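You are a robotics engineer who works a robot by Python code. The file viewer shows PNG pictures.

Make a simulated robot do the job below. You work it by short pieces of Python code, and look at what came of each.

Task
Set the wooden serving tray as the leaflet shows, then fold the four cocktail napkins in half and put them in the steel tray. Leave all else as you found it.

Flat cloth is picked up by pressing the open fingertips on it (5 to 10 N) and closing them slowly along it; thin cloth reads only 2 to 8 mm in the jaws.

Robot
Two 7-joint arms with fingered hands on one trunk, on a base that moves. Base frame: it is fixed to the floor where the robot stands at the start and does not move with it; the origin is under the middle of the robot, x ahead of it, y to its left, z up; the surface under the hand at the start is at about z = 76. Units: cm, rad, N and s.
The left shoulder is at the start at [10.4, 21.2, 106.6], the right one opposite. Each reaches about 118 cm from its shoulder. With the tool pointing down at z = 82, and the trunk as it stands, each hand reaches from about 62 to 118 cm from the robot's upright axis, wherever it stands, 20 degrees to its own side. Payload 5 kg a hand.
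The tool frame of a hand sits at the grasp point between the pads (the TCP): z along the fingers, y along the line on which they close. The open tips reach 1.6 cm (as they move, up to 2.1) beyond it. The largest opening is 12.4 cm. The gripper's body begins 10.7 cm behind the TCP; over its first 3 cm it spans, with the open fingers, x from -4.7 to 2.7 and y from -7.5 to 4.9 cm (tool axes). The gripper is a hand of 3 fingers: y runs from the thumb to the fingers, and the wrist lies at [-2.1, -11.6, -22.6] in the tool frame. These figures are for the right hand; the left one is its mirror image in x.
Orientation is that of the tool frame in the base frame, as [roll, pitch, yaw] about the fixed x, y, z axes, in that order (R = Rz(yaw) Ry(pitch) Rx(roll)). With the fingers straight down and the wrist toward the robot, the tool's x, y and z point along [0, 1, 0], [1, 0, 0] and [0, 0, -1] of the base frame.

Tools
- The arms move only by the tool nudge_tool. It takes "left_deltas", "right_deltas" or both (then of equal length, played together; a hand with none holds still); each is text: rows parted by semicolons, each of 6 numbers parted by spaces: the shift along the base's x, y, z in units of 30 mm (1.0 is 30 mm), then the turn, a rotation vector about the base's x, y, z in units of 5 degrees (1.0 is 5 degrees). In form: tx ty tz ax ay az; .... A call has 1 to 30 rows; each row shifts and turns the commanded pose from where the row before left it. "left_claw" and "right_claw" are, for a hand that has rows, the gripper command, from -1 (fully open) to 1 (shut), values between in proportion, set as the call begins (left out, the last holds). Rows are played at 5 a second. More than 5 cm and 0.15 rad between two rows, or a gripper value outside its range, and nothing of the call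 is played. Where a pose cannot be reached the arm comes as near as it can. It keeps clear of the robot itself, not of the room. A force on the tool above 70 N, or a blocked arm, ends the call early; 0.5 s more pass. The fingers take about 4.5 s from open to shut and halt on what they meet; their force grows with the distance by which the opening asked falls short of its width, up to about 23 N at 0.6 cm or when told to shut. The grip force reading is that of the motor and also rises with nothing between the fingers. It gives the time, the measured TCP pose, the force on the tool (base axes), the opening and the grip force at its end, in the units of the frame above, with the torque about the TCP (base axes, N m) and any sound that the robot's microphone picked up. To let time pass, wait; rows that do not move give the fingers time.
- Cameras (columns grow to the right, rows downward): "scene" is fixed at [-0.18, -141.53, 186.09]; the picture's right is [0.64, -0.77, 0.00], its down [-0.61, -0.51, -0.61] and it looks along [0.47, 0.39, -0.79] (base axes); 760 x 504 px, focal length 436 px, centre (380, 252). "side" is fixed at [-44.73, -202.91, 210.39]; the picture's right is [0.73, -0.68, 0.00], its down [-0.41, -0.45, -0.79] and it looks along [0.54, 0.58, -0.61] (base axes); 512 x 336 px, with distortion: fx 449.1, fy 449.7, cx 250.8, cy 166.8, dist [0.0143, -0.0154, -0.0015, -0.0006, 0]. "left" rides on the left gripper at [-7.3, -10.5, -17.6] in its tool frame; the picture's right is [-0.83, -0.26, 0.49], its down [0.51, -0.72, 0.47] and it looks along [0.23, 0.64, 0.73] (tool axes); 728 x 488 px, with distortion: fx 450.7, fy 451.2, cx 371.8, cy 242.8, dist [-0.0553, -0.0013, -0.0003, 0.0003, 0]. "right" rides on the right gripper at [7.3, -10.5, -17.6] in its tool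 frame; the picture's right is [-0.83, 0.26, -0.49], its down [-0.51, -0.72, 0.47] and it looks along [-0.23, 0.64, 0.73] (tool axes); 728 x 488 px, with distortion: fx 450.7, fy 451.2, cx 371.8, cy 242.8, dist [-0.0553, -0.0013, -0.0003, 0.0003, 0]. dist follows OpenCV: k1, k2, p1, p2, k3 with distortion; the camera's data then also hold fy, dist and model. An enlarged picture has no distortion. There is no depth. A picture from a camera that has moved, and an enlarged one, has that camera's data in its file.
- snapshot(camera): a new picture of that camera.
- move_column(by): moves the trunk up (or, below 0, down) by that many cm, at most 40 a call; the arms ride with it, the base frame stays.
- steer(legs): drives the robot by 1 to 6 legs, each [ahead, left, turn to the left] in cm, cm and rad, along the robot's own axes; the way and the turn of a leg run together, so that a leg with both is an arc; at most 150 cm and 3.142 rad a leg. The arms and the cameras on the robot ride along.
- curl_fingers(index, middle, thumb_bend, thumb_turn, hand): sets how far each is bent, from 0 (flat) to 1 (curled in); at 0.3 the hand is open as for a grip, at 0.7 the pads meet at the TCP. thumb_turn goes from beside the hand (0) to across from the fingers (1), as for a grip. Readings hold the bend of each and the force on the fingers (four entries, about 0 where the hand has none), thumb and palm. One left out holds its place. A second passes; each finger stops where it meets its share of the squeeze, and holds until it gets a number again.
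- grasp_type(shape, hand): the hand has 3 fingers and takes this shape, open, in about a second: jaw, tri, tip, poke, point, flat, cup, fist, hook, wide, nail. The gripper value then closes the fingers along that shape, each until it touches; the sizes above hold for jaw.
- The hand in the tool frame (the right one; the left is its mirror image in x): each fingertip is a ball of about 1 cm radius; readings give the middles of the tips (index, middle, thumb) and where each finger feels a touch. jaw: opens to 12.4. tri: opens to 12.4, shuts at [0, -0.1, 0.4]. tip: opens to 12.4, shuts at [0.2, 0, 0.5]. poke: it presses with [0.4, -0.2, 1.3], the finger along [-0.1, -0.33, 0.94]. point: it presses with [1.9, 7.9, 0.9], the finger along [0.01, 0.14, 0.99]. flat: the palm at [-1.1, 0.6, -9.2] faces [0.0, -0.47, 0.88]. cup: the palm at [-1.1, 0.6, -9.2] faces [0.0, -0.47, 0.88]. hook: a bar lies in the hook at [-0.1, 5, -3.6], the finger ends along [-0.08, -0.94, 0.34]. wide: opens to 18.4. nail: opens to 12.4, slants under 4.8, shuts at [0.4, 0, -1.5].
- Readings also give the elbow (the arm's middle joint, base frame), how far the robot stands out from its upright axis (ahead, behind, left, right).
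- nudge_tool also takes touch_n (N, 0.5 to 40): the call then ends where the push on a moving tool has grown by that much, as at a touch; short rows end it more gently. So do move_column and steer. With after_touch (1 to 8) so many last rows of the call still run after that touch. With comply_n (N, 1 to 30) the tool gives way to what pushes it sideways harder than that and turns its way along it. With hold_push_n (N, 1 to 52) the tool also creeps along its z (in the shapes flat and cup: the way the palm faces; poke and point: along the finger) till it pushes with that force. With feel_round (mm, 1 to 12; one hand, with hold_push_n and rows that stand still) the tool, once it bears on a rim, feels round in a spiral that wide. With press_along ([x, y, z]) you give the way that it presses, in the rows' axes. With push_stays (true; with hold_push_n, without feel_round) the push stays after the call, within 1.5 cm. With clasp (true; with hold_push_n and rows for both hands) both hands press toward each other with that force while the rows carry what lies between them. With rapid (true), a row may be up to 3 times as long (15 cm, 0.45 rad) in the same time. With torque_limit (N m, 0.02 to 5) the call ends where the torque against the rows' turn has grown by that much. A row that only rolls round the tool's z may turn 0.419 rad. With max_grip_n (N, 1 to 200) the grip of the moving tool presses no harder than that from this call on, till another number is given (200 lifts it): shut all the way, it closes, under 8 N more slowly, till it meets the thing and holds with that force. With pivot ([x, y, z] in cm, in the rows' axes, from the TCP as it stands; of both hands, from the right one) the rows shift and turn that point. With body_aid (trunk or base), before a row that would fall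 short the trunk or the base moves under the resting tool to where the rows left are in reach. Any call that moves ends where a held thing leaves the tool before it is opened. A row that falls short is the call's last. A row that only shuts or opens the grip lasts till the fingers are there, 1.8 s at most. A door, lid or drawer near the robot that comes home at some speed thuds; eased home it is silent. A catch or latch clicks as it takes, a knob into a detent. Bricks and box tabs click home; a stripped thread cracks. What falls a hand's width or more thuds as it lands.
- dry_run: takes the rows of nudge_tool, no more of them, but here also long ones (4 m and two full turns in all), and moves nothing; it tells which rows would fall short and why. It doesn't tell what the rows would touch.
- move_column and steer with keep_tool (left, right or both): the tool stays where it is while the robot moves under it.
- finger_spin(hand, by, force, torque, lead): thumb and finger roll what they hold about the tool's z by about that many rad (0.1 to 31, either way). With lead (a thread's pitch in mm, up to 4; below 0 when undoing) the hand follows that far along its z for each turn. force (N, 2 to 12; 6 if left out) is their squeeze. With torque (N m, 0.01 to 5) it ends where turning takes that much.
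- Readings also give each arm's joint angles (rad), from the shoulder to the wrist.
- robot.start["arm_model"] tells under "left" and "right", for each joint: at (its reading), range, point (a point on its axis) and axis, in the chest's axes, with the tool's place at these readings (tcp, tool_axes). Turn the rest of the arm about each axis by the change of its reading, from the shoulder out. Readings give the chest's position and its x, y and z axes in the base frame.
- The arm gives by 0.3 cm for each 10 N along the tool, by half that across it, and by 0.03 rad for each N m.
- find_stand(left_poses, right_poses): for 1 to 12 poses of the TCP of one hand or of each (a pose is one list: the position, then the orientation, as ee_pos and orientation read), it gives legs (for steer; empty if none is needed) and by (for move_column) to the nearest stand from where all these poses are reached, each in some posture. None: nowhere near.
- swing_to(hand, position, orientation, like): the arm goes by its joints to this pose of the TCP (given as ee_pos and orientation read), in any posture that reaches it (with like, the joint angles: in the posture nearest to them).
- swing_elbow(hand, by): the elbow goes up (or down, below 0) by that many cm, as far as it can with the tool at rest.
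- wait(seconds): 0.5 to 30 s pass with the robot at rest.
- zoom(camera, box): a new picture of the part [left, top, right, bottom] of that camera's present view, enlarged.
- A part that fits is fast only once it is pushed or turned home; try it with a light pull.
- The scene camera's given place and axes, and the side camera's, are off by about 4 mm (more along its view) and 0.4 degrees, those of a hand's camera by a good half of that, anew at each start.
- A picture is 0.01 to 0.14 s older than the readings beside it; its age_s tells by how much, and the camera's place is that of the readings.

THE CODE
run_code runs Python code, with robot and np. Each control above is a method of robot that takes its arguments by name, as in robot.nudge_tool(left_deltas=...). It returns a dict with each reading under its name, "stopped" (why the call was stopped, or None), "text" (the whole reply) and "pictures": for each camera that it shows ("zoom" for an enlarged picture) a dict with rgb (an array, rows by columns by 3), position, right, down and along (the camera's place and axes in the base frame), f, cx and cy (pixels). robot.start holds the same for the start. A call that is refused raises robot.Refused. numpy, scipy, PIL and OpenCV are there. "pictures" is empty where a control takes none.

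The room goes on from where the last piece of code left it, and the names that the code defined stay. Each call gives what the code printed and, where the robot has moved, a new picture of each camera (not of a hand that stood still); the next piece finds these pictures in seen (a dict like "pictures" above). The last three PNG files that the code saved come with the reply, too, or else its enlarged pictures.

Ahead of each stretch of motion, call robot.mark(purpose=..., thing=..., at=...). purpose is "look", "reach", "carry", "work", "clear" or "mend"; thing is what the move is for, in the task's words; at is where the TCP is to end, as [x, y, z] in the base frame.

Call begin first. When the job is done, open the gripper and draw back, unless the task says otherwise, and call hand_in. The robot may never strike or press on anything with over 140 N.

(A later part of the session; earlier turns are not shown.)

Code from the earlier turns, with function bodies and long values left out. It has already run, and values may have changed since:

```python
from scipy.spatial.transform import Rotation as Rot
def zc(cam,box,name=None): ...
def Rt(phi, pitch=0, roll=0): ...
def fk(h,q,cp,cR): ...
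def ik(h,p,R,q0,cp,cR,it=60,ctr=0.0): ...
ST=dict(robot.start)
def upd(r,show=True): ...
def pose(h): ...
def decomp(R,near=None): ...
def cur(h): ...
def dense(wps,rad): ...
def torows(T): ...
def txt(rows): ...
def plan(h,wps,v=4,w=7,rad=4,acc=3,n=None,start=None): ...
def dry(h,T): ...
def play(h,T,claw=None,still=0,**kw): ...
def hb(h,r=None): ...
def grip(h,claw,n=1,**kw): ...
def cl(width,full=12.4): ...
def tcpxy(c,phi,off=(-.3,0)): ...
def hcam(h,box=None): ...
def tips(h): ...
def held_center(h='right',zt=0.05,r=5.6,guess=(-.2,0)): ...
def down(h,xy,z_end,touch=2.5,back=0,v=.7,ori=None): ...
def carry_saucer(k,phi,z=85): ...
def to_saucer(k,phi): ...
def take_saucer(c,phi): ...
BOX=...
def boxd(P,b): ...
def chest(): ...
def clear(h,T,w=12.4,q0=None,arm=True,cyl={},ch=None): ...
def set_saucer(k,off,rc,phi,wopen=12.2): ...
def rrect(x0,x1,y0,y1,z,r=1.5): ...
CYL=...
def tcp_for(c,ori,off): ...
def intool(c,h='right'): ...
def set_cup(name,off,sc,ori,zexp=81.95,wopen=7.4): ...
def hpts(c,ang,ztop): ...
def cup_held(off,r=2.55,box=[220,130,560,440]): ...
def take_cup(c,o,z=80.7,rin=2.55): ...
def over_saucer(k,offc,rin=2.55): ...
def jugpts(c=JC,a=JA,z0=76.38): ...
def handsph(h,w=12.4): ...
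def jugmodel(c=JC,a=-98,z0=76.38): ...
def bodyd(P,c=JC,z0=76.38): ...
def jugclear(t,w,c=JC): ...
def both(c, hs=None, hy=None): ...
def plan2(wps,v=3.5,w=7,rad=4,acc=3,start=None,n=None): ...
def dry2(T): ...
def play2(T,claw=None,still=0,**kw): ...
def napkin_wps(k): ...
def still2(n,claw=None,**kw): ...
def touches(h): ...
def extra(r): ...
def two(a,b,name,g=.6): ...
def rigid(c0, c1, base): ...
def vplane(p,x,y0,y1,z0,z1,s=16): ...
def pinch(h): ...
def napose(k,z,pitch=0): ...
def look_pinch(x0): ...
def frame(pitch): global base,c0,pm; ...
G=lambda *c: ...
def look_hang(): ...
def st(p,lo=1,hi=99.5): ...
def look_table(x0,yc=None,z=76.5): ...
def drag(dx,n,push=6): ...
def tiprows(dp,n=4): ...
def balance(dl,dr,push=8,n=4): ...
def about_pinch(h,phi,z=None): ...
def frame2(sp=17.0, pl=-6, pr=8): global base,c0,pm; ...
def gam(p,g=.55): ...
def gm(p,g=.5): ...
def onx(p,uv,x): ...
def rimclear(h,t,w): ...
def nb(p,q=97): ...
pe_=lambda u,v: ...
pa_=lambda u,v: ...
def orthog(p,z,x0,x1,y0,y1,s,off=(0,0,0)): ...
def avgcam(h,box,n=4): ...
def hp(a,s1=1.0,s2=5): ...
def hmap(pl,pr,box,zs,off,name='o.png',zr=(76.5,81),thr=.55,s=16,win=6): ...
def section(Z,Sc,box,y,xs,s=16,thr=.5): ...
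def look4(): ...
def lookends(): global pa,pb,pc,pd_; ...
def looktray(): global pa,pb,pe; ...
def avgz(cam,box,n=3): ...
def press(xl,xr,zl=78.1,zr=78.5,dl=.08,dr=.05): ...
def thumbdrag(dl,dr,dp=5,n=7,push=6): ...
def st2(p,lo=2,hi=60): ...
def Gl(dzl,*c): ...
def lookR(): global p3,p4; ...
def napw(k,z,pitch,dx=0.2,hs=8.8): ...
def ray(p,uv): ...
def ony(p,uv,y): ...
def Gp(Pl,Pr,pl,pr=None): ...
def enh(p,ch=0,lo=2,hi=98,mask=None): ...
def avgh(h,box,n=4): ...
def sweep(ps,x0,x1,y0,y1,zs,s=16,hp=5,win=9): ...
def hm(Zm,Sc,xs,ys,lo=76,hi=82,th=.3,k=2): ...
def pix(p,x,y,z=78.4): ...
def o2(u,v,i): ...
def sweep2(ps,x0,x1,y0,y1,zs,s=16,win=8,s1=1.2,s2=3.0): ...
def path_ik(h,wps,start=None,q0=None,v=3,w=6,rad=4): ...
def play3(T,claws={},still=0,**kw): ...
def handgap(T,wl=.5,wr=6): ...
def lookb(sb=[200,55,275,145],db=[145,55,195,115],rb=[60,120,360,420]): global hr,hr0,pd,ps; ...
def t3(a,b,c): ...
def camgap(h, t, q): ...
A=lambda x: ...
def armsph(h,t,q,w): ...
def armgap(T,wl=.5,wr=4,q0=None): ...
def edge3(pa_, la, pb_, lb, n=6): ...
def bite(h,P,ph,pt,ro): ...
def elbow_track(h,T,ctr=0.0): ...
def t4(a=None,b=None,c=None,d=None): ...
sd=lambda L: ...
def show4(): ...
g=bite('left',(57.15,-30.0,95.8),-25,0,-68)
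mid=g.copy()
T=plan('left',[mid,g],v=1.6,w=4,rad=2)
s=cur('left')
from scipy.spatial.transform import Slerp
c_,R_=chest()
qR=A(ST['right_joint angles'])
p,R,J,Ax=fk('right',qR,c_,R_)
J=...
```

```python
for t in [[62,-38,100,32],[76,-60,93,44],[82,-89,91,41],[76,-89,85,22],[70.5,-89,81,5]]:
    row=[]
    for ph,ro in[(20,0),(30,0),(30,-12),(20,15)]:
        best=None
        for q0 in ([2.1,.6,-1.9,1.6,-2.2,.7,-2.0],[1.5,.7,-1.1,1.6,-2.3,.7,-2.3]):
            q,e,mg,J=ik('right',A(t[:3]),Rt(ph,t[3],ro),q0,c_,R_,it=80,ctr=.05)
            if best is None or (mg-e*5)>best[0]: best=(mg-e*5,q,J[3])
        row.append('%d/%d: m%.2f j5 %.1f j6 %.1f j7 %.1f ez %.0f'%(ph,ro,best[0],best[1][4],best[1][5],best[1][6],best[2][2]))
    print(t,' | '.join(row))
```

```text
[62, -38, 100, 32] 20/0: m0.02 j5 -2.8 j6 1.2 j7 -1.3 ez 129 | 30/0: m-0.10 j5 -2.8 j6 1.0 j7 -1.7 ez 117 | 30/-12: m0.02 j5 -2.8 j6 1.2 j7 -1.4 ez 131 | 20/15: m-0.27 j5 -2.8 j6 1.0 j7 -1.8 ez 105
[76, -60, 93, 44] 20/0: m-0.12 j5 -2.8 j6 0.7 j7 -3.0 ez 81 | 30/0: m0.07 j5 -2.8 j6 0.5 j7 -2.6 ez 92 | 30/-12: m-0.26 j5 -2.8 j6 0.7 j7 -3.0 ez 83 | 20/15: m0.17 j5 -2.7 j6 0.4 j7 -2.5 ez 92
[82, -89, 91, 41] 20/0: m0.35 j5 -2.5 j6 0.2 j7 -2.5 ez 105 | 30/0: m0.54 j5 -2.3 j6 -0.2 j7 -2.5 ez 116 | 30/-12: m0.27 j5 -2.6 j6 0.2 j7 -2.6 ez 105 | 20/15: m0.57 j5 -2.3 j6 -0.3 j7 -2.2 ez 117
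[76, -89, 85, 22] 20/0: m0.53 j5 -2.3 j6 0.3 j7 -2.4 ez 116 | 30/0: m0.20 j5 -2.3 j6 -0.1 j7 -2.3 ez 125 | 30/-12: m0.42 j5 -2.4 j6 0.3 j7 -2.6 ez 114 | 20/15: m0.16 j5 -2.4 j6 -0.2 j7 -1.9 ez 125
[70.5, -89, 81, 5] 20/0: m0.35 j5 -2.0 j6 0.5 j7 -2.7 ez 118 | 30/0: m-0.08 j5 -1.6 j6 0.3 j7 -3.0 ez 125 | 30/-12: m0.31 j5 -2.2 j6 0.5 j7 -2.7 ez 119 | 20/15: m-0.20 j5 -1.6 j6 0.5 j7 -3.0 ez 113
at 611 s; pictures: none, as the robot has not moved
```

```python
from scipy.interpolate import PchipInterpolator as PC
def pos_ik(h,p,q):
    q=q.copy()
    for _ in range(30):
        pc,Rc,P,Ax=fk(h,q,c_,R_); e=p-pc
        if np.linalg.norm(e)<.01: break
        Jp=np.cross(Ax[:4],pc-P[:4]).T; q[:4]+=Jp.T@np.linalg.solve(Jp@Jp.T+1e-2*np.eye(3),e)
    return q,Rc,P
def build(Wj,Pr,Pl,Ol,N):
    # Wj: wrist joints, Pr: right TCP, Pl: left TCP, Ol: left angles, all at the same knots
    s=np.linspace(0,1,len(Wj)); u=np.linspace(0,1,N+1); u=u-np.sin(2*np.pi*u)/(2*np.pi)*.55
    f=lambda X: PC(s,A(X))(u); Wd,Prd,Pld,Old=f(Wj),f(Pr),f(Pl),f(Ol)
    q=A(ST['right_joint angles']); R0=pose('right')[1]; off=None; TR=[]; Q=[]
    for w,p in zip(Wd,Prd):
        q[4:]=w; q,Rc,P=pos_ik('right',p,q)
        if off is None: off=Rc.T@R0
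        TR.append(np.r_[p,decomp(Rc@off)]); Q.append(q.copy())
    return {'left':np.c_[Pld,Old],'right':A(TR)},A(Q)
cl_,cr_=cur('left'),cur('right')
Wj=[qR[4:],[1.6,-.62,-1.87],[.75,-.45,-1.92],[-.1,-.32,-2.0],[-.75,0,-2.05],[-1.4,.45,-2.1],[-2.05,.95,-2.1]]
Pr=[cr_[:3],[54,-33,111],[54.5,-35.5,107],[55,-37,105],[55.5,-38,104],[56,-39,103],[56,-41,102]]
Pl=[cl_[:3],[58,-21,99],[58,-18.5,103.5],[58,-19.5,105],[58,-20.5,104],[57.5,-21.3,103],[56.5,-23,102]]
Ol=[cl_[3:],[-22,4,-48],[-17,8,-25],[-13,10,-12],[-11,12,-6],[-10,12,-3],[-10,12,0]]
TU,Q=build(Wj,Pr,Pl,Ol,48)
print(np.c_[TU['right'],Q][::4].round(1))
print('max step',[(np.linalg.norm(torows(TU[h])[:,3:],axis=1).max()*5).round(1) for h in TU], np.linalg.norm(TU['left'][:,:3]-TU['right'][:,:3],axis=1)[::4].round(1))
q=qR.copy(); out=[]
for t in TU['right']:
    q,e,mg,J=ik('right',t[:3],Rt(*t[3:6]),q,c_,R_,it=20); out.append(np.r_[q,e,mg,J[3]])
print(A(out)[::4].round(2))
print(armgap(TU,.5,.5),[clear(h,TU[h],.5,cyl=CYL) for h in TU])
print(dry2(TU))
```

```text
[[ 5.410e+01 -2.900e+01  1.145e+02  1.538e+02  2.000e-01 -5.000e+01
   2.100e+00  4.000e-01 -1.400e+00  1.600e+00  2.200e+00 -9.000e-01
  -1.900e+00]
 [ 5.400e+01 -3.010e+01  1.137e+02  1.522e+02 -6.600e+00 -5.500e+01
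   2.100e+00  4.000e-01 -1.400e+00  1.700e+00  2.100e+00 -8.000e-01
  -1.900e+00]
 [ 5.400e+01 -3.140e+01  1.127e+02  1.502e+02 -1.560e+01 -6.200e+01
   2.100e+00  5.000e-01 -1.400e+00  1.900e+00  1.900e+00 -7.000e-01
  -1.900e+00]
 [ 5.400e+01 -3.290e+01  1.111e+02  1.467e+02 -2.830e+01 -7.270e+01
   2.000e+00  5.000e-01 -1.400e+00  2.000e+00  1.600e+00 -6.000e-01
  -1.900e+00]
 [ 5.420e+01 -3.450e+01  1.087e+02  1.381e+02 -4.680e+01 -9.080e+01
   2.000e+00  6.000e-01 -1.500e+00  2.100e+00  1.200e+00 -5.000e-01
  -1.900e+00]
 [ 5.460e+01 -3.590e+01  1.064e+02  1.047e+02 -6.550e+01 -1.351e+02
   1.900e+00  6.000e-01 -1.600e+00  2.100e+00  5.000e-01 -4.000e-01
  -1.900e+00]
 [ 5.500e+01 -3.700e+01  1.050e+02  3.850e+01 -5.910e+01  1.466e+02
   1.800e+00  7.000e-01 -1.700e+00  2.100e+00 -1.000e-01 -3.000e-01
  -2.000e+00]
 [ 5.540e+01 -3.780e+01  1.042e+02  2.300e+01 -3.890e+01  1.131e+02
   1.800e+00  7.000e-01 -1.700e+00  2.000e+00 -6.000e-01 -1.000e-01
  -2.000e+00]
 [ 5.580e+01 -3.840e+01  1.035e+02  2.140e+01 -1.980e+01  8.560e+01
   1.900e+00  7.000e-01 -1.600e+00  1.900e+00 -1.000e+00  2.000e-01
  -2.100e+00]
 [ 5.600e+01 -3.900e+01  1.030e+02  2.510e+01 -7.200e+00  6.070e+01
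   2.000e+00  7.000e-01 -1.600e+00  1.900e+00 -1.400e+00  5.000e-01
  -2.100e+00]
 [ 5.600e+01 -3.980e+01  1.025e+02  2.890e+01 -2.000e-01  4.140e+01
   2.000e+00  6.000e-01 -1.500e+00  1.900e+00 -1.700e+00  7.000e-01
  -2.100e+00]
 [ 5.600e+01 -4.040e+01  1.022e+02  3.160e+01  3.900e+00  2.730e+01
   2.000e+00  6.000e-01 -1.500e+00  1.900e+00 -1.900e+00  8.000e-01
  -2.100e+00]
 [ 5.600e+01 -4.100e+01  1.020e+02  3.350e+01  6.800e+00  1.660e+01
   2.000e+00  6.000e-01 -1.500e+00  2.000e+00 -2.000e+00  1.000e+00
  -2.100e+00]]
max step [np.float64(4.2), np.float64(8.9)] [18.9 17.8 17.4 17.4 17.3 17.8 17.8 17.7 17.7 17.8 17.9 17.9 18. ]
[[ 2.0900e+00  3.5000e-01 -1.3800e+00  1.6500e+00  2.2400e+00 -9.3000e-01
  -1.8500e+00  0.0000e+00  6.3000e-01  4.2430e+01 -8.9140e+01  1.2193e+02]
 [ 2.1000e+00  4.1000e-01 -1.4100e+00  1.7500e+00  2.1200e+00 -8.3000e-01
  -1.8700e+00  0.0000e+00  7.4000e-01  4.1650e+01 -9.1590e+01  1.2225e+02]
 [ 2.1100e+00  4.7000e-01 -1.4600e+00  1.8600e+00  1.9500e+00 -7.0000e-01
  -1.8800e+00  0.0000e+00  6.5000e-01  4.0610e+01 -9.4330e+01  1.2256e+02]
 [ 2.1300e+00  5.4000e-01 -1.5500e+00  1.9900e+00  1.6700e+00 -5.5000e-01
  -1.8800e+00  0.0000e+00  5.2000e-01  3.9300e+01 -9.7210e+01  1.2285e+02]
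 [ 2.0800e+00  5.9000e-01 -1.6200e+00  2.1000e+00  1.1200e+00 -4.4000e-01
  -1.8100e+00  0.0000e+00  4.1000e-01  3.8100e+01 -9.9580e+01  1.2053e+02]
 [ 1.9000e+00  6.4000e-01 -1.6000e+00  2.1400e+00  5.5000e-01 -4.2000e-01
  -1.9500e+00  0.0000e+00  3.7000e-01  3.6200e+01 -1.0155e+02  1.1322e+02]
 [ 1.7600e+00  6.7000e-01 -1.5800e+00  2.0900e+00  8.0000e-02 -3.2000e-01
  -2.2300e+00  0.0000e+00  4.3000e-01  3.4040e+01 -1.0284e+02  1.0825e+02]
 [ 1.8000e+00  6.9000e-01 -1.6200e+00  1.9700e+00 -1.9000e-01 -7.0000e-02
  -2.4700e+00  0.0000e+00  5.3000e-01  3.3980e+01 -1.0356e+02  1.0969e+02]
 [ 2.0300e+00  6.7000e-01 -1.8000e+00  1.8700e+00 -3.9000e-01  1.1000e-01
  -2.6600e+00  0.0000e+00  3.4000e-01  3.6080e+01 -1.0269e+02  1.1789e+02]
 [ 2.3400e+00  5.8000e-01 -2.0600e+00  1.8500e+00 -5.6000e-01  1.6000e-01
  -2.7400e+00  0.0000e+00  2.6000e-01  3.7340e+01 -9.9240e+01  1.2972e+02]
 [ 2.6100e+00  4.3000e-01 -2.3000e+00  1.8900e+00 -6.6000e-01  8.0000e-02
  -2.7400e+00  0.0000e+00  2.6000e-01  3.6230e+01 -9.3270e+01  1.4112e+02]
 [ 2.8100e+00  2.4000e-01 -2.5000e+00  1.9300e+00 -6.8000e-01 -5.0000e-02
  -2.7300e+00  0.0000e+00  7.0000e-02  3.3370e+01 -8.5380e+01  1.4984e+02]
 [ 2.8700e+00  1.7000e-01 -2.5500e+00  1.9400e+00 -4.9000e-01 -6.0000e-02
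  -2.9800e+00  7.0000e-02  2.0000e-02  3.1870e+01 -8.1940e+01  1.5250e+02]]
(11.4, 48, 8, 8) [{'jmargin': 0.3, 'ikerr': 0.0}, {'shelf': (3.6, 36, 16), 'leaflet': (3.8, 36, 16), 'jmargin': 0.37, 'ikerr': 0.0}]
right hand would fall short: row 30 (row 30: joint 3, 7 at its end (1 is at the shoulder); short by 0.3 cm and 0.052 rad; another posture of the arm reaches the last pose; with body_aid the robot looks for a place from which the rows are in reach)
left fingertips at the last pose, as now bent (base frame): [[56.9, -24.2, 101.5], [57.0, -21.5, 101.6], [55.7, -22.9, 101.4]]
right fingertips at the last pose, as now bent (base frame): [[55.8, -40.0, 101.8], [57.1, -41.9, 101.3], [55.2, -41.6, 101.5]]
at 615 s; pictures: scene, side
```

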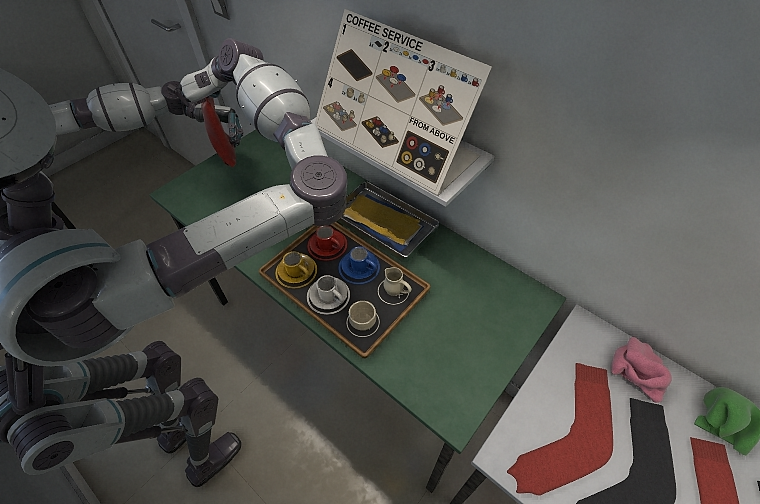

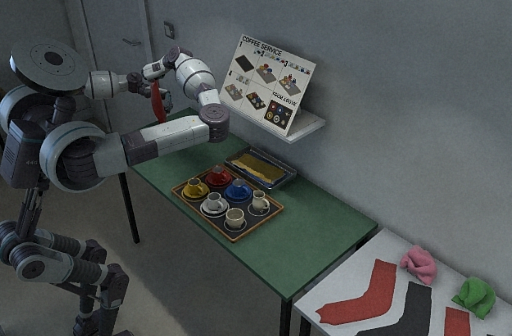

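```python
np.set_printoptions(suppress=True,linewidth=170)
def build2(Wj,Pr,Pl,Ol,N,sub=4):
    s=np.linspace(0,1,len(Wj)); u=np.linspace(0,1,N*sub+1); u=u-np.sin(2*np.pi*u)/(2*np.pi)*.55
    f=lambda X: PC(s,A(X))(u); Wd,Prd,Pld,Old=f(Wj),f(Pr),f(Pl),f(Ol)
    q=A(ST['right_joint angles']); off=fk('right',q,c_,R_)[1].T@pose('right')[1]; TR=[]; Q=[]
    for w,p in zip(Wd,Prd):
        for _ in range(2):
            pc,Rc,P,Ax=fk('right',q,c_,R_); J=np.r_[np.cross(Ax,pc-P).T/30,Ax.T]; n=np.linalg.svd(J)[2][-1]
            M=np.r_[J[:3],np.eye(7)[4:],n[None]]; b=np.r_[(p-pc)/30,w-q[4:],0]
            q=q+np.linalg.solve(M.T@M+1e-4*np.eye(7),M.T@b)
        pc,Rc,P,Ax=fk('right',q,c_,R_); TR.append(np.r_[p,decomp(Rc@off)]); Q.append(np.r_[q,P[3]])
    return {'left':np.c_[Pld,Old][::sub],'right':A(TR)[::sub]},A(Q)[::sub]
def sim(h,T,q=None):
    q=A(ST[h+'_joint angles']) if q is None else q.copy(); out=[]
    for t in T:
        q,e,mg,J=ik(h,t[:3],Rt(*t[3:6]),q,c_,R_,it=20); out.append(np.r_[q,e,mg,J[3]])
    return A(out)
for a1,x5,a2 in[(.6,-.7,.7),(.7,-.9,.8),(.8,-.7,.9),(.6,-1.1,.7),(.8,-1.2,.8)]:
    Wj=[qR[4:],[1.4,-(.93+a1)/2,-1.87],[.45,-a1,-1.92],[x5+.25,-a1*.8,-2.0],[x5,0,-2.05],[x5-.25,a2*.8,-2.1],[(x5-2.3)/2-.1,a2,-2.1],[-2.2,.95,-2.1]]
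    Pr=[cr_[:3],[54,-33,111],[54.5,-35.5,107],[55,-37,105],[55.5,-38,104],[56,-39,103],[56,-40,102.5],[56,-41,102]]
    Pl=[cl_[:3],[58,-21,99],[58,-18.5,103.5],[58,-19.5,105],[58,-20.5,104],[57.5,-21.3,103],[57,-22,102.5],[56.5,-23,102]]
    Ol=[cl_[3:],[-22,4,-48],[-17,8,-25],[-13,10,-12],[-11,12,-6],[-10,12,-3],[-10,12,0],[-10,12,0]]
    TU,Q=build2(Wj,Pr,Pl,Ol,56); S=sim('right',TU['right'])
    print(a1,x5,a2,'design',Q[-1].round(1),'ez',Q[:,9].min().round(),Q[:,9].max().round(),'sim',S[-1].round(1),S[:,8].min().round(2),TU['right'][-1].round(0),(np.linalg.norm(torows(TU['right'])[:,3:],axis=1).sum()*5).round())
```

```text
0.6 -0.7 0.7 design [  2.6   0.3  -2.    2.   -2.2   1.   -2.1  38.2 -85.9 141.9] ez 97.0 142.0 sim [  2.6   0.3  -2.    2.   -2.2   1.   -2.1   0.    0.4  38.6 -86.4 140.9] 0.34 [ 56. -41. 102.  52.   3. -26.] 324.0
0.7 -0.9 0.8 design [  2.7   0.2  -2.1   2.   -2.2   1.   -2.1  36.7 -81.1 146.1] ez 104.0 146.0 sim [  2.7   0.2  -2.1   2.   -2.2   1.   -2.1   0.    0.3  37.3 -81.8 145.1] 0.31 [ 56. -41. 102.  55.  -0. -34.] 333.0
0.8 -0.7 0.9 design [  3.   -0.3  -2.4   2.   -2.2   1.   -2.1  27.6 -61.3 154.1] ez 112.0 154.0 sim [  2.9  -0.2  -2.4   2.   -2.2   1.   -2.1   0.    0.   28.3 -62.  153.7] 0.03 [ 56. -41. 102.  60. -15. -62.] 362.0
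0.6 -1.1 0.7 design [  2.3   0.5  -1.8   2.   -2.2   0.9  -2.1  39.6 -94.5 130.2] ez 94.0 131.0 sim [  2.3   0.5  -1.7   2.   -2.2   1.   -2.1   0.    0.5  39.8 -94.8 128.5] 0.34 [ 56. -41. 102.  45.   9.  -7.] 310.0
0.8 -1.2 0.8 design [  2.8  -0.   -2.3   2.   -2.2   0.9  -2.1  33.1 -72.1 151.4] ez 108.0 151.0 sim [  2.8  -0.   -2.3   2.   -2.2   1.   -2.1   0.    0.2  33.8 -72.9 150.6] 0.17 [ 56. -41. 102.  58.  -7. -47.] 351.0
at 615 s; pictures: none, as the robot has not moved
```

```python
def mk(a1,x5,a2,end=(-2.2,.95,-2.1),N=50):
    Wj=[qR[4:],[1.4,-(.93+a1)/2,-1.87],[.4,-a1,-1.92],[x5+.3,-a1*.8,-2.0],[x5,0,-2.05],[x5-.25,a2*.8,-2.1],[(x5+end[0])/2-.15,a2,-2.1],list(end)]
    Pr=[cr_[:3],[53.5,-33,111.5],[53,-35.5,109],[53,-37,108],[53.5,-38,107],[54.5,-39,105],[55.5,-40,103],[56,-41,102]]
    Pl=[cl_[:3],[57.5,-21,99.5],[56.5,-18.5,105.5],[56,-19.5,107.5],[56,-20.5,107],[56,-21.3,105],[56.3,-22,103],[56.5,-23,102]]
    Ol=[cl_[3:],[-22,4,-48],[-17,8,-25],[-13,10,-12],[-11,12,-6],[-10,12,-3],[-10,12,0],[-10,12,0]]
    return build2(Wj,Pr,Pl,Ol,N)
def later(x,yc,z,pl,pr,phr,hs=9.6): return {'left':A([x,yc+hs,z,-10,pl,0]),'right':A([x,yc-hs,z,phr,pr,0])}
LAT=[later(55,-60,101,12,10,32),later(57,-79,99,25,22,27),later(67,-79,93.5,42,39,24),later(81,-79,90,41,40,22),later(77,-79,86,26,26,22),later(73,-79,83,14,14,20),later(70.8,-79,81,5,5,18),later(70.5,-79,86,22,22,20)]
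def armclear(h,T,S,w=.5):
    res={}
    for i,(t,s) in enumerate(zip(T,S)):
        P,r=armsph(h,t,s[:7],w)
        for k,b in BOX.items():
            d=boxd(P,b)-r
            if d.min()<res.get(k,(6,))[0]: res[k]=(round(float(d.min()),1),i,int(d.argmin()))
        for k,(cx,cy,cr,cz) in CYL.items():
            d=np.hypot(np.maximum(np.hypot(P[:,0]-cx,P[:,1]-cy)-cr,0),np.maximum(P[:,2]-cz,0))-r
            if d.min()<res.get(k,(6,))[0]: res[k]=(round(float(d.min()),1),i,int(d.argmin()))
    return res
for a1,x5,a2 in[(.6,-1.1,.7),(.6,-1.3,.7),(.55,-1.2,.65)]:
    TU,Q=mk(a1,x5,a2); S=sim('right',TU['right']); SL=sim('left',TU['left'])
    print(a1,x5,a2,S[-1].round(1),S[:,8].min().round(2),'ez',S[:,11].min().round(),TU['right'][-1].round(0),armclear('right',TU['right'],S),'cam',min(camgap('right',t,s[:7]) for t,s in zip(TU['right'],S)),'step',(np.linalg.norm(torows(TU['right'])[:,3:],axis=1).max()*5).round(1))
    T2=plan2(LAT,v=2.5,w=5,rad=3,start={h:TU[h][-1] for h in TU}); S2=sim('right',T2['right'],S[-1,:7]); S2L=sim('left',T2['left'],SL[-1,:7])
    print('   later err',S2[:,7].max().round(3),'margin',S2[:,8].min().round(2),armclear('right',T2['right'],S2),armclear('left',T2['left'],S2L),S2L[:,8].min().round(2))
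print(np.c_[T2['right'][:,:5],S2[:,4:7],S2[:,9:]][::4].round(1))
```

```text
0.6 -1.1 0.7 [  2.2   0.5  -1.6   2.   -2.2   1.   -2.1   0.    0.5  39.5 -96.8 123.6] 0.3 ez 96.0 [ 56. -41. 102.  42.  11.   0.] {'leaflet': (4.0, 33, 16), 'shelf': (3.8, 33, 16)} cam 4.9 step 13.6
   later err 0.001 margin 0.02 {'shelf': (3.1, 23, 11), 'leaflet': (5.0, 22, 11), 'wall': (2.7, 30, 9), 'br2': (5.1, 31, 16)} {'shelf': (3.9, 23, 11), 'leaflet': (5.9, 22, 11), 'br1': (3.8, 26, 11), 'wall': (3.0, 30, 9)} 0.21
0.6 -1.3 0.7 [  2.1   0.5  -1.6   2.   -2.2   1.   -2.1   0.    0.5  39.2 -97.6 120.9] 0.3 ez 94.0 [ 56. -41. 102.  40.  11.   4.] {'leaflet': (5.0, 0, 19), 'ycup': (4.9, 23, 20), 'yh': (5.8, 23, 20), 'shelf': (5.0, 32, 16)} cam 4.9 step 13.9
   later err 0.001 margin 0.02 {'shelf': (3.1, 23, 11), 'leaflet': (5.0, 22, 11), 'wall': (2.7, 30, 9), 'br2': (5.1, 31, 16)} {'shelf': (3.9, 23, 11), 'leaflet': (5.9, 22, 11), 'br1': (3.8, 26, 11), 'wall': (3.0, 30, 9)} 0.21
0.55 -1.2 0.65 [  1.9   0.6  -1.4   2.   -2.2   1.   -2.1   0.    0.5  38.2 -98.8 115.3] 0.31 ez 90.0 [ 56. -41. 102.  36.  12.  11.] {'leaflet': (5.0, 0, 19), 'ycup': (3.6, 24, 20), 'wcup': (4.9, 28, 21), 'yh': (4.8, 24, 20), 'shelf': (4.9, 33, 16)} cam 4.9 step 13.9
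   later err 0.001 margin 0.02 {'shelf': (3.1, 23, 11), 'leaflet': (5.0, 22, 11), 'wall': (2.7, 30, 9), 'br2': (5.1, 31, 16)} {'shelf': (3.9, 23, 11), 'leaflet': (5.9, 22, 11), 'br1': (3.8, 26, 11), 'wall': (3.0, 30, 9)} 0.21
[[  56.   -41.   102.    36.3   12.5   -2.2    1.    -2.1   38.2  -98.8  115.3]
 [  55.7  -48.5  101.7   35.2   11.8   -2.2    1.    -2.2   34.6 -104.5  116.2]
 [  55.4  -58.4  101.4   33.7   11.    -2.1    1.    -2.3   28.5 -111.4  117.4]
 [  55.1  -68.4  101.    32.2   10.3   -2.1    1.    -2.4   21.3 -116.9  118.4]
 [  55.9  -78.2  100.1   29.7   15.5   -2.1    0.8   -2.5   12.2 -121.3  118.7]
 [  57.6  -87.8   98.7   27.    22.6   -2.     0.5   -2.7    4.8 -123.3  119.3]
 [  66.2  -88.6   94.1   24.3   37.    -2.8    0.2   -2.     8.7 -121.9  113.8]
 [  75.7  -88.6   91.3   22.8   39.6   -2.8    0.1   -2.2   15.6 -118.3  108.8]
 [  77.6  -88.6   86.6   21.9   28.2   -2.5    0.2   -2.3   21.1 -116.7  114.8]
 [  71.7  -88.6   81.8   18.8    8.7   -2.1    0.4   -2.5   23.5 -115.6  120.8]
 [  70.5  -88.6   86.    20.    22.    -2.5    0.3   -2.2   17.7 -118.9  117.8]]
at 615 s; pictures: none, as the robot has not moved
```

```python
TD,Q=mk(.6,-1.2,.7,N=300)
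ds=np.maximum(np.linalg.norm(torows(TD['right'])[:,3:],axis=1)*5/7.0,np.maximum(np.linalg.norm(np.diff(TD['left'][:,:3],axis=0),axis=1)/1.6,np.linalg.norm(torows(TD['left'])[:,3:],axis=1)*5/5))
s=np.r_[0,np.cumsum(ds)]; N=int(np.ceil(s[-1]+3)); k=np.arange(N); prof=np.minimum(1,np.minimum(k+1,N-k)/3); t=np.r_[0,np.cumsum(prof)]/prof.sum()*s[-1]
ix=np.round(np.interp(t,s,np.arange(len(s)))).astype(int); TU={h:TD[h][ix] for h in TD}
for h in TU: TU[h][0]=cur(h)
S=sim('right',TU['right']); print(N,(np.linalg.norm(torows(TU['right'])[:,3:],axis=1).max()*5).round(1),S[-1].round(1),S[:,8].min().round(2),armclear('right',TU['right'],S),handgap(TU,.5,.5))
D=TU['left'][:,:3]-TU['right'][:,:3]
print(np.c_[TU['right'],np.linalg.norm(D,axis=1),A([Rt(*t[3:6]).T@d/np.linalg.norm(d) for t,d in zip(TU['right'],D)]),S[:,4:7],S[:,11]][::3].round(1))
print(dry2(TU))
```

```text
49 9.0 [  2.2   0.5  -1.6   2.   -2.2   1.   -2.2   0.    0.5  39.9 -95.7 124.7] 0.3 {'leaflet': (4.5, 39, 16), 'ycup': (5.6, 25, 20), 'shelf': (4.6, 38, 16)} 10.3
[[  54.1  -29.   114.5  153.8    0.2  -50.    18.9    0.7   -0.2    0.7    2.2   -0.9   -1.9  121.9]
 [  54.   -29.9  113.9  154.7  -13.4  -51.4   17.9    0.6    0.1    0.8    2.1   -0.9   -1.9  125.4]
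 [  53.8  -31.3  112.9  157.1  -33.   -54.4   17.3    0.3    0.5    0.8    1.8   -0.8   -1.9  129.4]
 [  53.6  -32.7  111.8  159.2  -52.7  -60.    17.4    0.     0.6    0.8    1.5   -0.8   -1.9  131.5]
 [  53.3  -34.   110.6  151.1  -69.7  -77.4   17.3   -0.2    0.6    0.8    1.1   -0.7   -1.9  129.7]
 [  53.   -35.2  109.3   93.3  -75.9 -144.2   17.5   -0.3    0.5    0.8    0.6   -0.6   -1.9  121.7]
 [  53.   -35.9  108.7   52.6  -63.3  171.4   17.8   -0.3    0.5    0.8    0.    -0.6   -1.9  110.7]
 [  53.   -36.4  108.4   34.3  -45.8  154.1   17.8   -0.4    0.5    0.7   -0.5   -0.5   -1.9   99.9]
 [  53.   -37.   108.    20.2  -28.6  140.    17.8   -0.5    0.5    0.7   -0.9   -0.5   -2.    94.3]
 [  53.2  -37.6  107.5   17.6  -18.4  122.    17.7   -0.4    0.4    0.8   -1.1   -0.3   -2.    97.3]
 [  53.5  -38.   107.    20.   -14.9  114.1   17.7   -0.2    0.5    0.9   -1.3    0.    -1.9   93.8]
 [  53.7  -38.3  106.6   21.5   -9.6   91.5   17.7    0.1    0.5    0.9   -1.4    0.2   -2.   102.8]
 [  54.1  -38.6  105.9   25.    -7.9   73.1   17.7    0.3    0.5    0.8   -1.4    0.5   -2.1  108.2]
 [  54.6  -39.1  104.8   27.9   -5.7   53.5   17.8    0.5    0.5    0.6   -1.5    0.7   -2.1  114. ]
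 [  55.2  -39.7  103.5   31.6    2.2   35.1   17.9    0.7    0.6    0.5   -1.8    0.7   -2.1  117.8]
 [  55.7  -40.3  102.6   37.6    8.    16.    18.1    0.7    0.6    0.3   -2.     0.9   -2.2  121.2]
 [  56.   -40.9  102.    43.     9.8   -2.2   18.     0.7    0.7    0.1   -2.2    1.    -2.2  124.3]]
every row is in reach
left fingertips at the last pose, as now bent (base frame): [[56.9, -24.2, 101.5], [57.0, -21.5, 101.6], [55.6, -22.9, 101.4]]
right fingertips at the last pose, as now bent (base frame): [[55.8, -40.1, 101.5], [57.4, -41.8, 101.8], [55.5, -41.8, 101.5]]
at 619 s; pictures: scene, side
```

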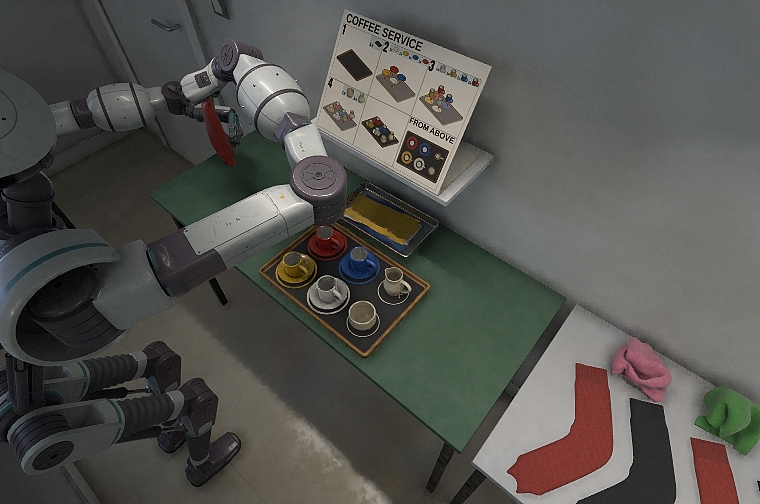

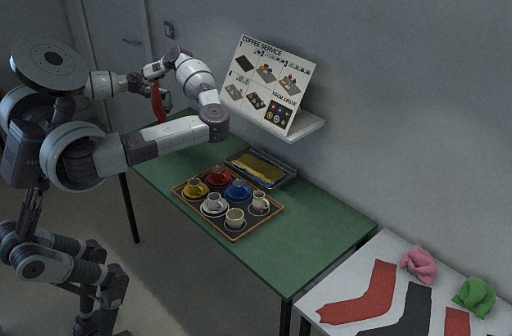

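```python
TD,Q=mk(.6,-1.2,.7,N=900)
ds=np.maximum(np.linalg.norm(torows(TD['right'])[:,3:],axis=1)*5/7.0,np.maximum(np.linalg.norm(np.diff(TD['left'][:,:3],axis=0),axis=1)/1.6,np.linalg.norm(torows(TD['left'])[:,3:],axis=1)*5/5))
s=np.r_[0,np.cumsum(ds)]; N=int(np.ceil(s[-1]+3)); k=np.arange(N); prof=np.minimum(1,np.minimum(k+1,N-k)/3); t=np.r_[0,np.cumsum(prof)]/prof.sum()*s[-1]
ix=np.round(np.interp(t,s,np.arange(len(s)))).astype(int); TU={h:TD[h][ix] for h in TD}
for h in TU: TU[h][0]=cur(h)
S=sim('right',TU['right']); print(N,(np.linalg.norm(torows(TU['right'])[:,3:],axis=1).max()*5).round(1),S[-1].round(1),S[:,8].min().round(2),armclear('right',TU['right'],S))
def twist(T):
    out=[]
    for a,b in zip(T['right'],T['left']):
        d=b[:3]-a[:3]; d/=np.linalg.norm(d); n=[-Rt(*x[3:6])[:,1] for x in(a,b)]; n=[v-d*(v@d) for v in n]
        out.append(np.arctan2(np.cross(n[0],n[1])@d,n[0]@n[1]))
    return np.degrees(np.unwrap(out))
tw=twist(TU); print(tw[::4].round(0),tw[-1])
print(dry2(TU).split('\n')[0])
```

```text
49 9.3 [  2.2   0.5  -1.6   2.   -2.2   1.   -2.2   0.    0.5  39.8 -95.9 124.2] 0.3 {'leaflet': (4.5, 39, 16), 'ycup': (5.6, 25, 20), 'shelf': (4.5, 38, 16)}
[179. 186. 212. 243. 264. 290. 318. 330. 335. 339. 344. 356. 362.] 361.9003083268207
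every row is in reach
at 623 s; pictures: scene, side
```

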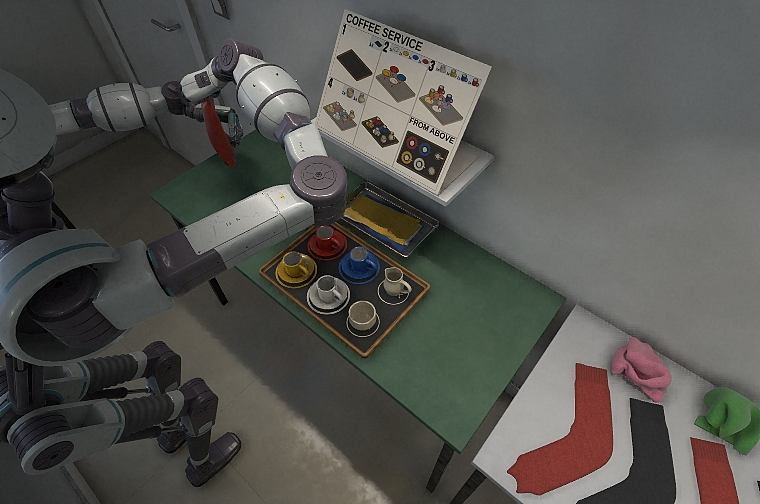

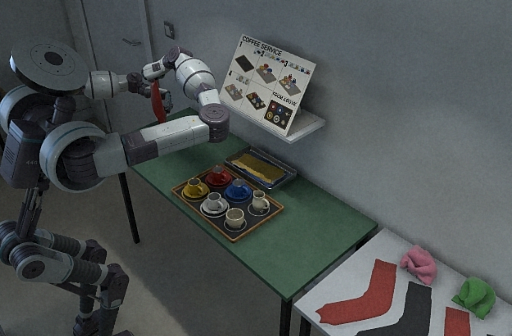

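```python
st=np.linalg.norm(torows(TU['right'])[:,3:],axis=1)*5; print(st.round(1))
def subdiv(T,lim=8.0):
    out={h:[T[h][0]] for h in T}
    for i in range(len(T['right'])-1):
        n=int(np.ceil(np.linalg.norm(torows(T['right'][i:i+2])[0,3:])*5/lim)) or 1
        for h in T:
            a,b=T[h][i],T[h][i+1]; sl=Slerp([0,1],Rot.from_matrix([Rt(*a[3:6]),Rt(*b[3:6])]))
            for j in range(1,n+1): out[h].append(np.r_[a[:3]+(b[:3]-a[:3])*j/n,decomp(sl(j/n).as_matrix())])
    return {h:A(v) for h,v in out.items()}
TU=subdiv(TU); S=sim('right',TU['right']); print(len(S),S[-1].round(1),S[:,11].min())
robot.mark(purpose='mend',thing='red cocktail napkin (spread it between the hands, untwisted)',at=[56,-32,102])
K=22
r=play3({h:TU[h][:K+1] for h in TU}); print(ST['right_joint angles'],ST['right_elbow'],S[K].round(2))
dev=np.abs(A(ST['right_joint angles'])-S[K,:7]).max(); print('dev',dev)
lookb(sb=[180,60,290,170],db=[130,60,205,130],rb=[0,0,728,488])
```

```text
[2.3 4.5 6.6 6.8 7.  6.6 7.  6.7 6.6 7.  6.7 6.8 6.9 6.8 6.8 6.8 6.4 7.1 6.6 6.9 7.1 6.2 7.  6.7 6.8 6.8 6.8 6.8 6.7 4.  9.3 5.8 7.4 6.8 6.5 6.7 6.7 7.1 6.5 6.9 6.6 6.9
 6.8 6.8 6.7 6.8 6.8 4.5 2.3]
51 [  2.2   0.5  -1.6   2.   -2.2   1.   -2.2   0.    0.5  39.8 -95.9 124. ] 93.57515566325081
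t=627.6 left [56.03, -19.29, 107.3, -14.22, 9.9, -14.89] F [-0.8, -4.8, 1.3] w 0.0 gf 23.0 ff [0.0, 0.1, 0.1, 0.0, 0.0, 0.0] stop: None
t=627.6 right [52.8, -36.52, 108.37, 29.27, -40.1, 149.48] F [1.2, 7.3, -0.1] w 0.0 gf 22.8 ff [0.0, 0.0, 0.1, 0.1, 0.0, 0.0] stop: None
[1.463, 0.583, -1.395, 2.124, -0.62, -0.536, -1.953] [30.8, -99.29, 97.21] [  1.47   0.58  -1.4    2.12  -0.63  -0.54  -1.93   0.     0.39  30.95 -99.29  97.18]
dev 0.019131869905744336
at 628 s; pictures: scene, right, left, side, b.png
```

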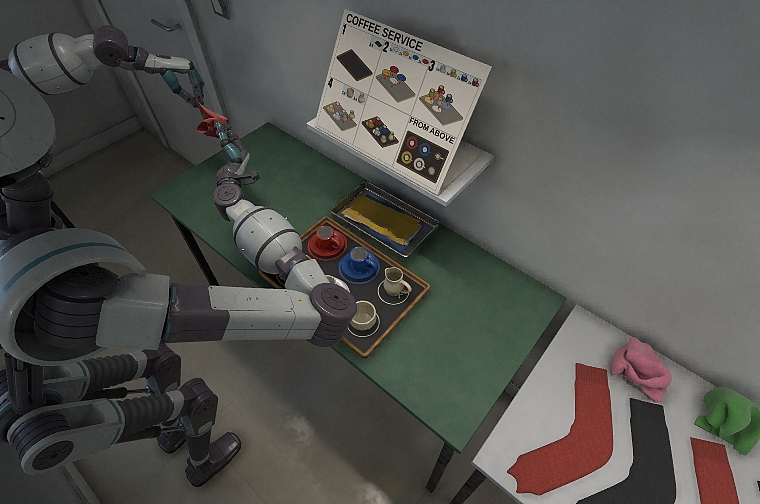

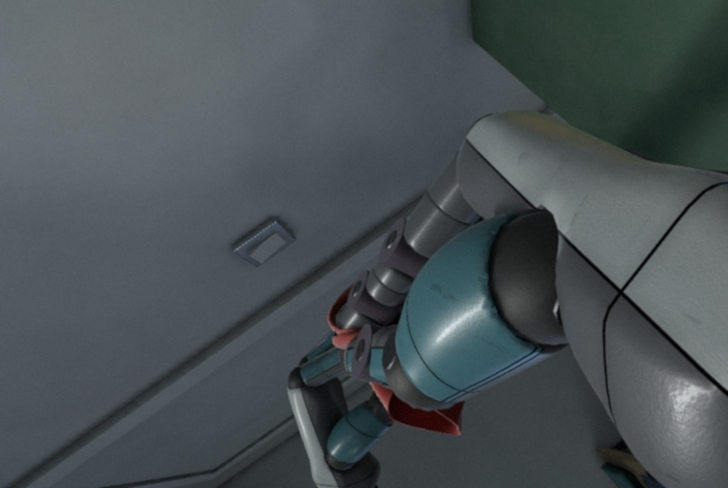

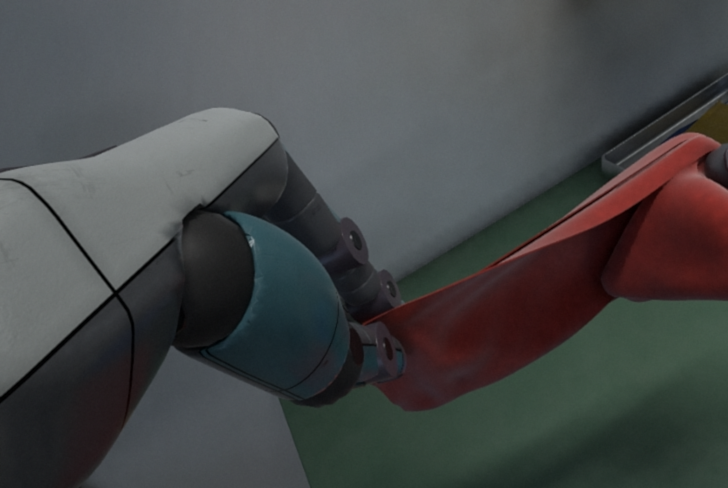

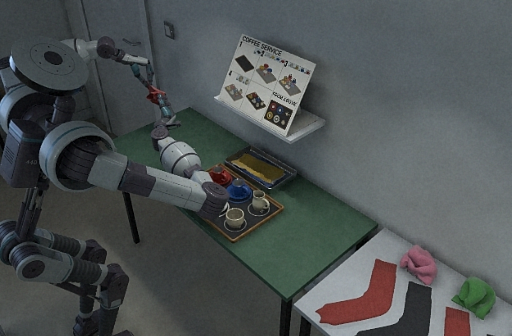

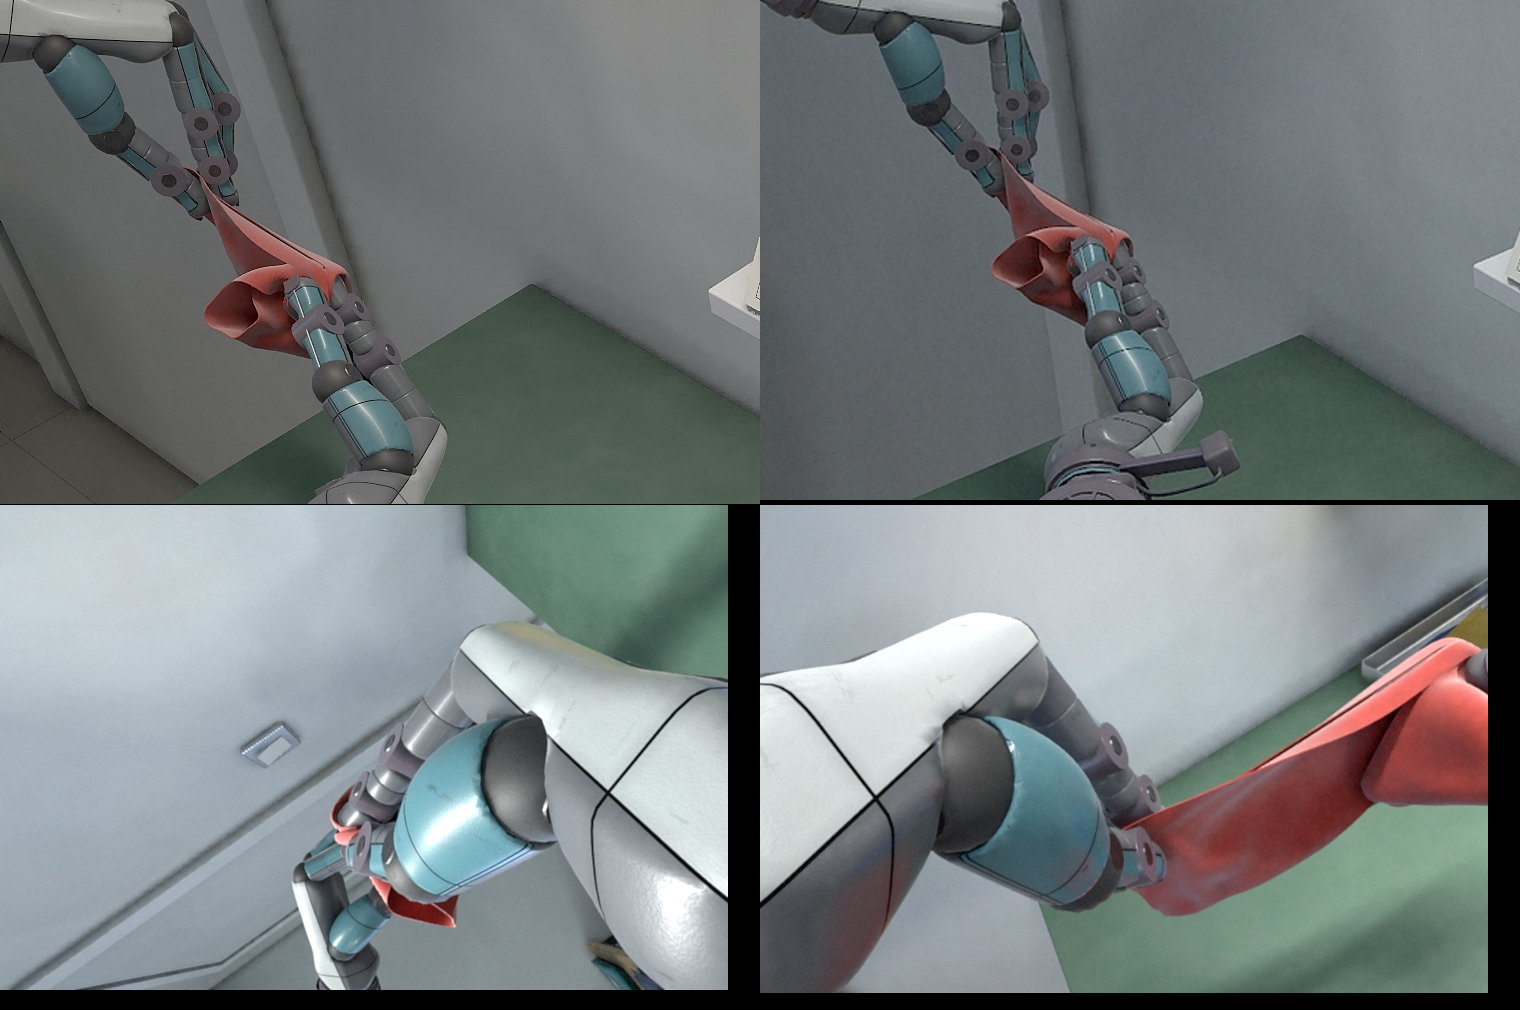

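```python
import inspect
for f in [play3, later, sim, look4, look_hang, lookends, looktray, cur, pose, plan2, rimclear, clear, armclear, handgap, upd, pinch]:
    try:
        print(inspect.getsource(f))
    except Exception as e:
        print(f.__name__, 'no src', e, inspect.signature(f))
print(type(TU['left'][0]), TU['left'][22], TU['right'][22])
print(cur('left'),cur('right'))
```

```text
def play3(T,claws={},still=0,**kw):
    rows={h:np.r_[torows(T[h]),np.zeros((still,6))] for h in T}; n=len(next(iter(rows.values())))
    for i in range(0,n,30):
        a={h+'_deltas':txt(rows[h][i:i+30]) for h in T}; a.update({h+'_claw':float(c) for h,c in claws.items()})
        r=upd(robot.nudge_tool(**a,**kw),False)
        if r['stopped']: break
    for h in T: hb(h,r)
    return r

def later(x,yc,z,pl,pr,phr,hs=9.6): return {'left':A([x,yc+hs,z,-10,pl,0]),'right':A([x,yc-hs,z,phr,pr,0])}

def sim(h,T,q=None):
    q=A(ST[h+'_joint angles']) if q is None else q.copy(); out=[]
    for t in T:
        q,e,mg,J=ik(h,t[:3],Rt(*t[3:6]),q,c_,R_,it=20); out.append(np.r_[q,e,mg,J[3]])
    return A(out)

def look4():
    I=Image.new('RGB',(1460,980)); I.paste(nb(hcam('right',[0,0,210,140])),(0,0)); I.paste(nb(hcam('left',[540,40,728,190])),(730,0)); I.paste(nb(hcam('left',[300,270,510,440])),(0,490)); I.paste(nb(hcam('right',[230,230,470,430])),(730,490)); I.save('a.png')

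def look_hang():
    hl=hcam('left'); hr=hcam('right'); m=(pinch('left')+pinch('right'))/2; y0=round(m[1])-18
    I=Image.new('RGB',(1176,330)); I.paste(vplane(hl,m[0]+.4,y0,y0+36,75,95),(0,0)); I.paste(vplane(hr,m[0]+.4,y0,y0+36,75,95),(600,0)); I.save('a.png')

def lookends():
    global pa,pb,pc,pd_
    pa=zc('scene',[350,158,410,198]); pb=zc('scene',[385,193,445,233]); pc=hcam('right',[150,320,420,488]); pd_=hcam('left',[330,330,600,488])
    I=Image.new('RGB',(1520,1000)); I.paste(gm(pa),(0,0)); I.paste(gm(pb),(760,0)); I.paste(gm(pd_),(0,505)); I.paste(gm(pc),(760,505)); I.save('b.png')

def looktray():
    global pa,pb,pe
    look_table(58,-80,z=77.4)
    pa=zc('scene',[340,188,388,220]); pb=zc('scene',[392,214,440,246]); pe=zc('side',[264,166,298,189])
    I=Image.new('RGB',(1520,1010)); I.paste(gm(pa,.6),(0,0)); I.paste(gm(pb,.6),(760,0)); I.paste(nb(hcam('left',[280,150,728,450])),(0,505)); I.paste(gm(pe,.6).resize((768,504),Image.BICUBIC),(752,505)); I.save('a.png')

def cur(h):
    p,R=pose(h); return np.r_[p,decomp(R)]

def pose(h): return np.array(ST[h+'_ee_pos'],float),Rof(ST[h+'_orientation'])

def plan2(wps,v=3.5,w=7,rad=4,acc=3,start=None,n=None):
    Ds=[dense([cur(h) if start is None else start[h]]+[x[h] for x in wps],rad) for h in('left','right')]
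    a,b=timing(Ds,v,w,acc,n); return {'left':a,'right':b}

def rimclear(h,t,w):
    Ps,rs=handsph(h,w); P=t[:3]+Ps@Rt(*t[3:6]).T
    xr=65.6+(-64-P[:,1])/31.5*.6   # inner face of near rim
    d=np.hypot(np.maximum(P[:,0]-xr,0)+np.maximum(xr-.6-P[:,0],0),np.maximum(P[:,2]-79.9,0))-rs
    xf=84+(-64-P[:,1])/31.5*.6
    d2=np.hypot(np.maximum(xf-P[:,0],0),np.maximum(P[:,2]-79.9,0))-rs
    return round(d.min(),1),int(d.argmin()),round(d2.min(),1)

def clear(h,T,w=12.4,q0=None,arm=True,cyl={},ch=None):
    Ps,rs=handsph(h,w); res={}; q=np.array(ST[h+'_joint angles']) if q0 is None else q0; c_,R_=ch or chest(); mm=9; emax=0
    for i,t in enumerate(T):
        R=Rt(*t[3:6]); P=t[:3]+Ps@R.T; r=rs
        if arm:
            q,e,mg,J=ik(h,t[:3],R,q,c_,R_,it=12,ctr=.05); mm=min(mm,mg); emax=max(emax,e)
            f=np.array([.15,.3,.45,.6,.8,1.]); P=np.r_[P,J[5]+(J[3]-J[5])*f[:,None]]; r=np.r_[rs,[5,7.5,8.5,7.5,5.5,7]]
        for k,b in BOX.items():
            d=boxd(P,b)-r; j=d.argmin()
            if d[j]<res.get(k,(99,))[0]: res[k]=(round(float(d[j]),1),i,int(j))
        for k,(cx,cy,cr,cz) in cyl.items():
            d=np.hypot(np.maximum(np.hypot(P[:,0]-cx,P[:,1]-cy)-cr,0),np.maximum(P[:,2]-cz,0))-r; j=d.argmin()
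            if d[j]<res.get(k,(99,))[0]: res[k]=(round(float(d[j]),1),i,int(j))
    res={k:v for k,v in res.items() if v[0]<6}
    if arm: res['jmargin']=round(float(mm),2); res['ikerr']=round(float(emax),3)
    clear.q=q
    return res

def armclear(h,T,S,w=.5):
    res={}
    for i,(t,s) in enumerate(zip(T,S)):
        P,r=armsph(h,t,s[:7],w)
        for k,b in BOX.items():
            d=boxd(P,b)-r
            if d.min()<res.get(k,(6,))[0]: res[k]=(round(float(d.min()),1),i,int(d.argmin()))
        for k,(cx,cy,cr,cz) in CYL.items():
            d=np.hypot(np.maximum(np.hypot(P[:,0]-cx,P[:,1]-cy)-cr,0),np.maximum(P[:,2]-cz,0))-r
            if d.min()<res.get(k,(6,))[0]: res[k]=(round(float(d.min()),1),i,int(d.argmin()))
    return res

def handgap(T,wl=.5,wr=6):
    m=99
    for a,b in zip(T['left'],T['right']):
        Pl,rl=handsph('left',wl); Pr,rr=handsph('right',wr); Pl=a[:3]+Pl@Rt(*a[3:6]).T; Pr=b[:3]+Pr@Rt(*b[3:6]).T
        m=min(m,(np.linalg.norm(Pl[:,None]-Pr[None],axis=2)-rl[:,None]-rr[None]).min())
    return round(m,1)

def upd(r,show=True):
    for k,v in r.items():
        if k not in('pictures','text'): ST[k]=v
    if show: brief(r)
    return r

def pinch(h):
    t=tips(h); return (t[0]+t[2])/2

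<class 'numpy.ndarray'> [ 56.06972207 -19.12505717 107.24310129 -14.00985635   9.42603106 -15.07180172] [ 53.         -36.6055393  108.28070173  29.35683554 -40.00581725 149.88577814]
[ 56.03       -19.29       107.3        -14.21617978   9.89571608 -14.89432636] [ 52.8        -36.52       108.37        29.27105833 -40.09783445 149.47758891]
at 628 s; pictures: none, as the robot has not moved
```

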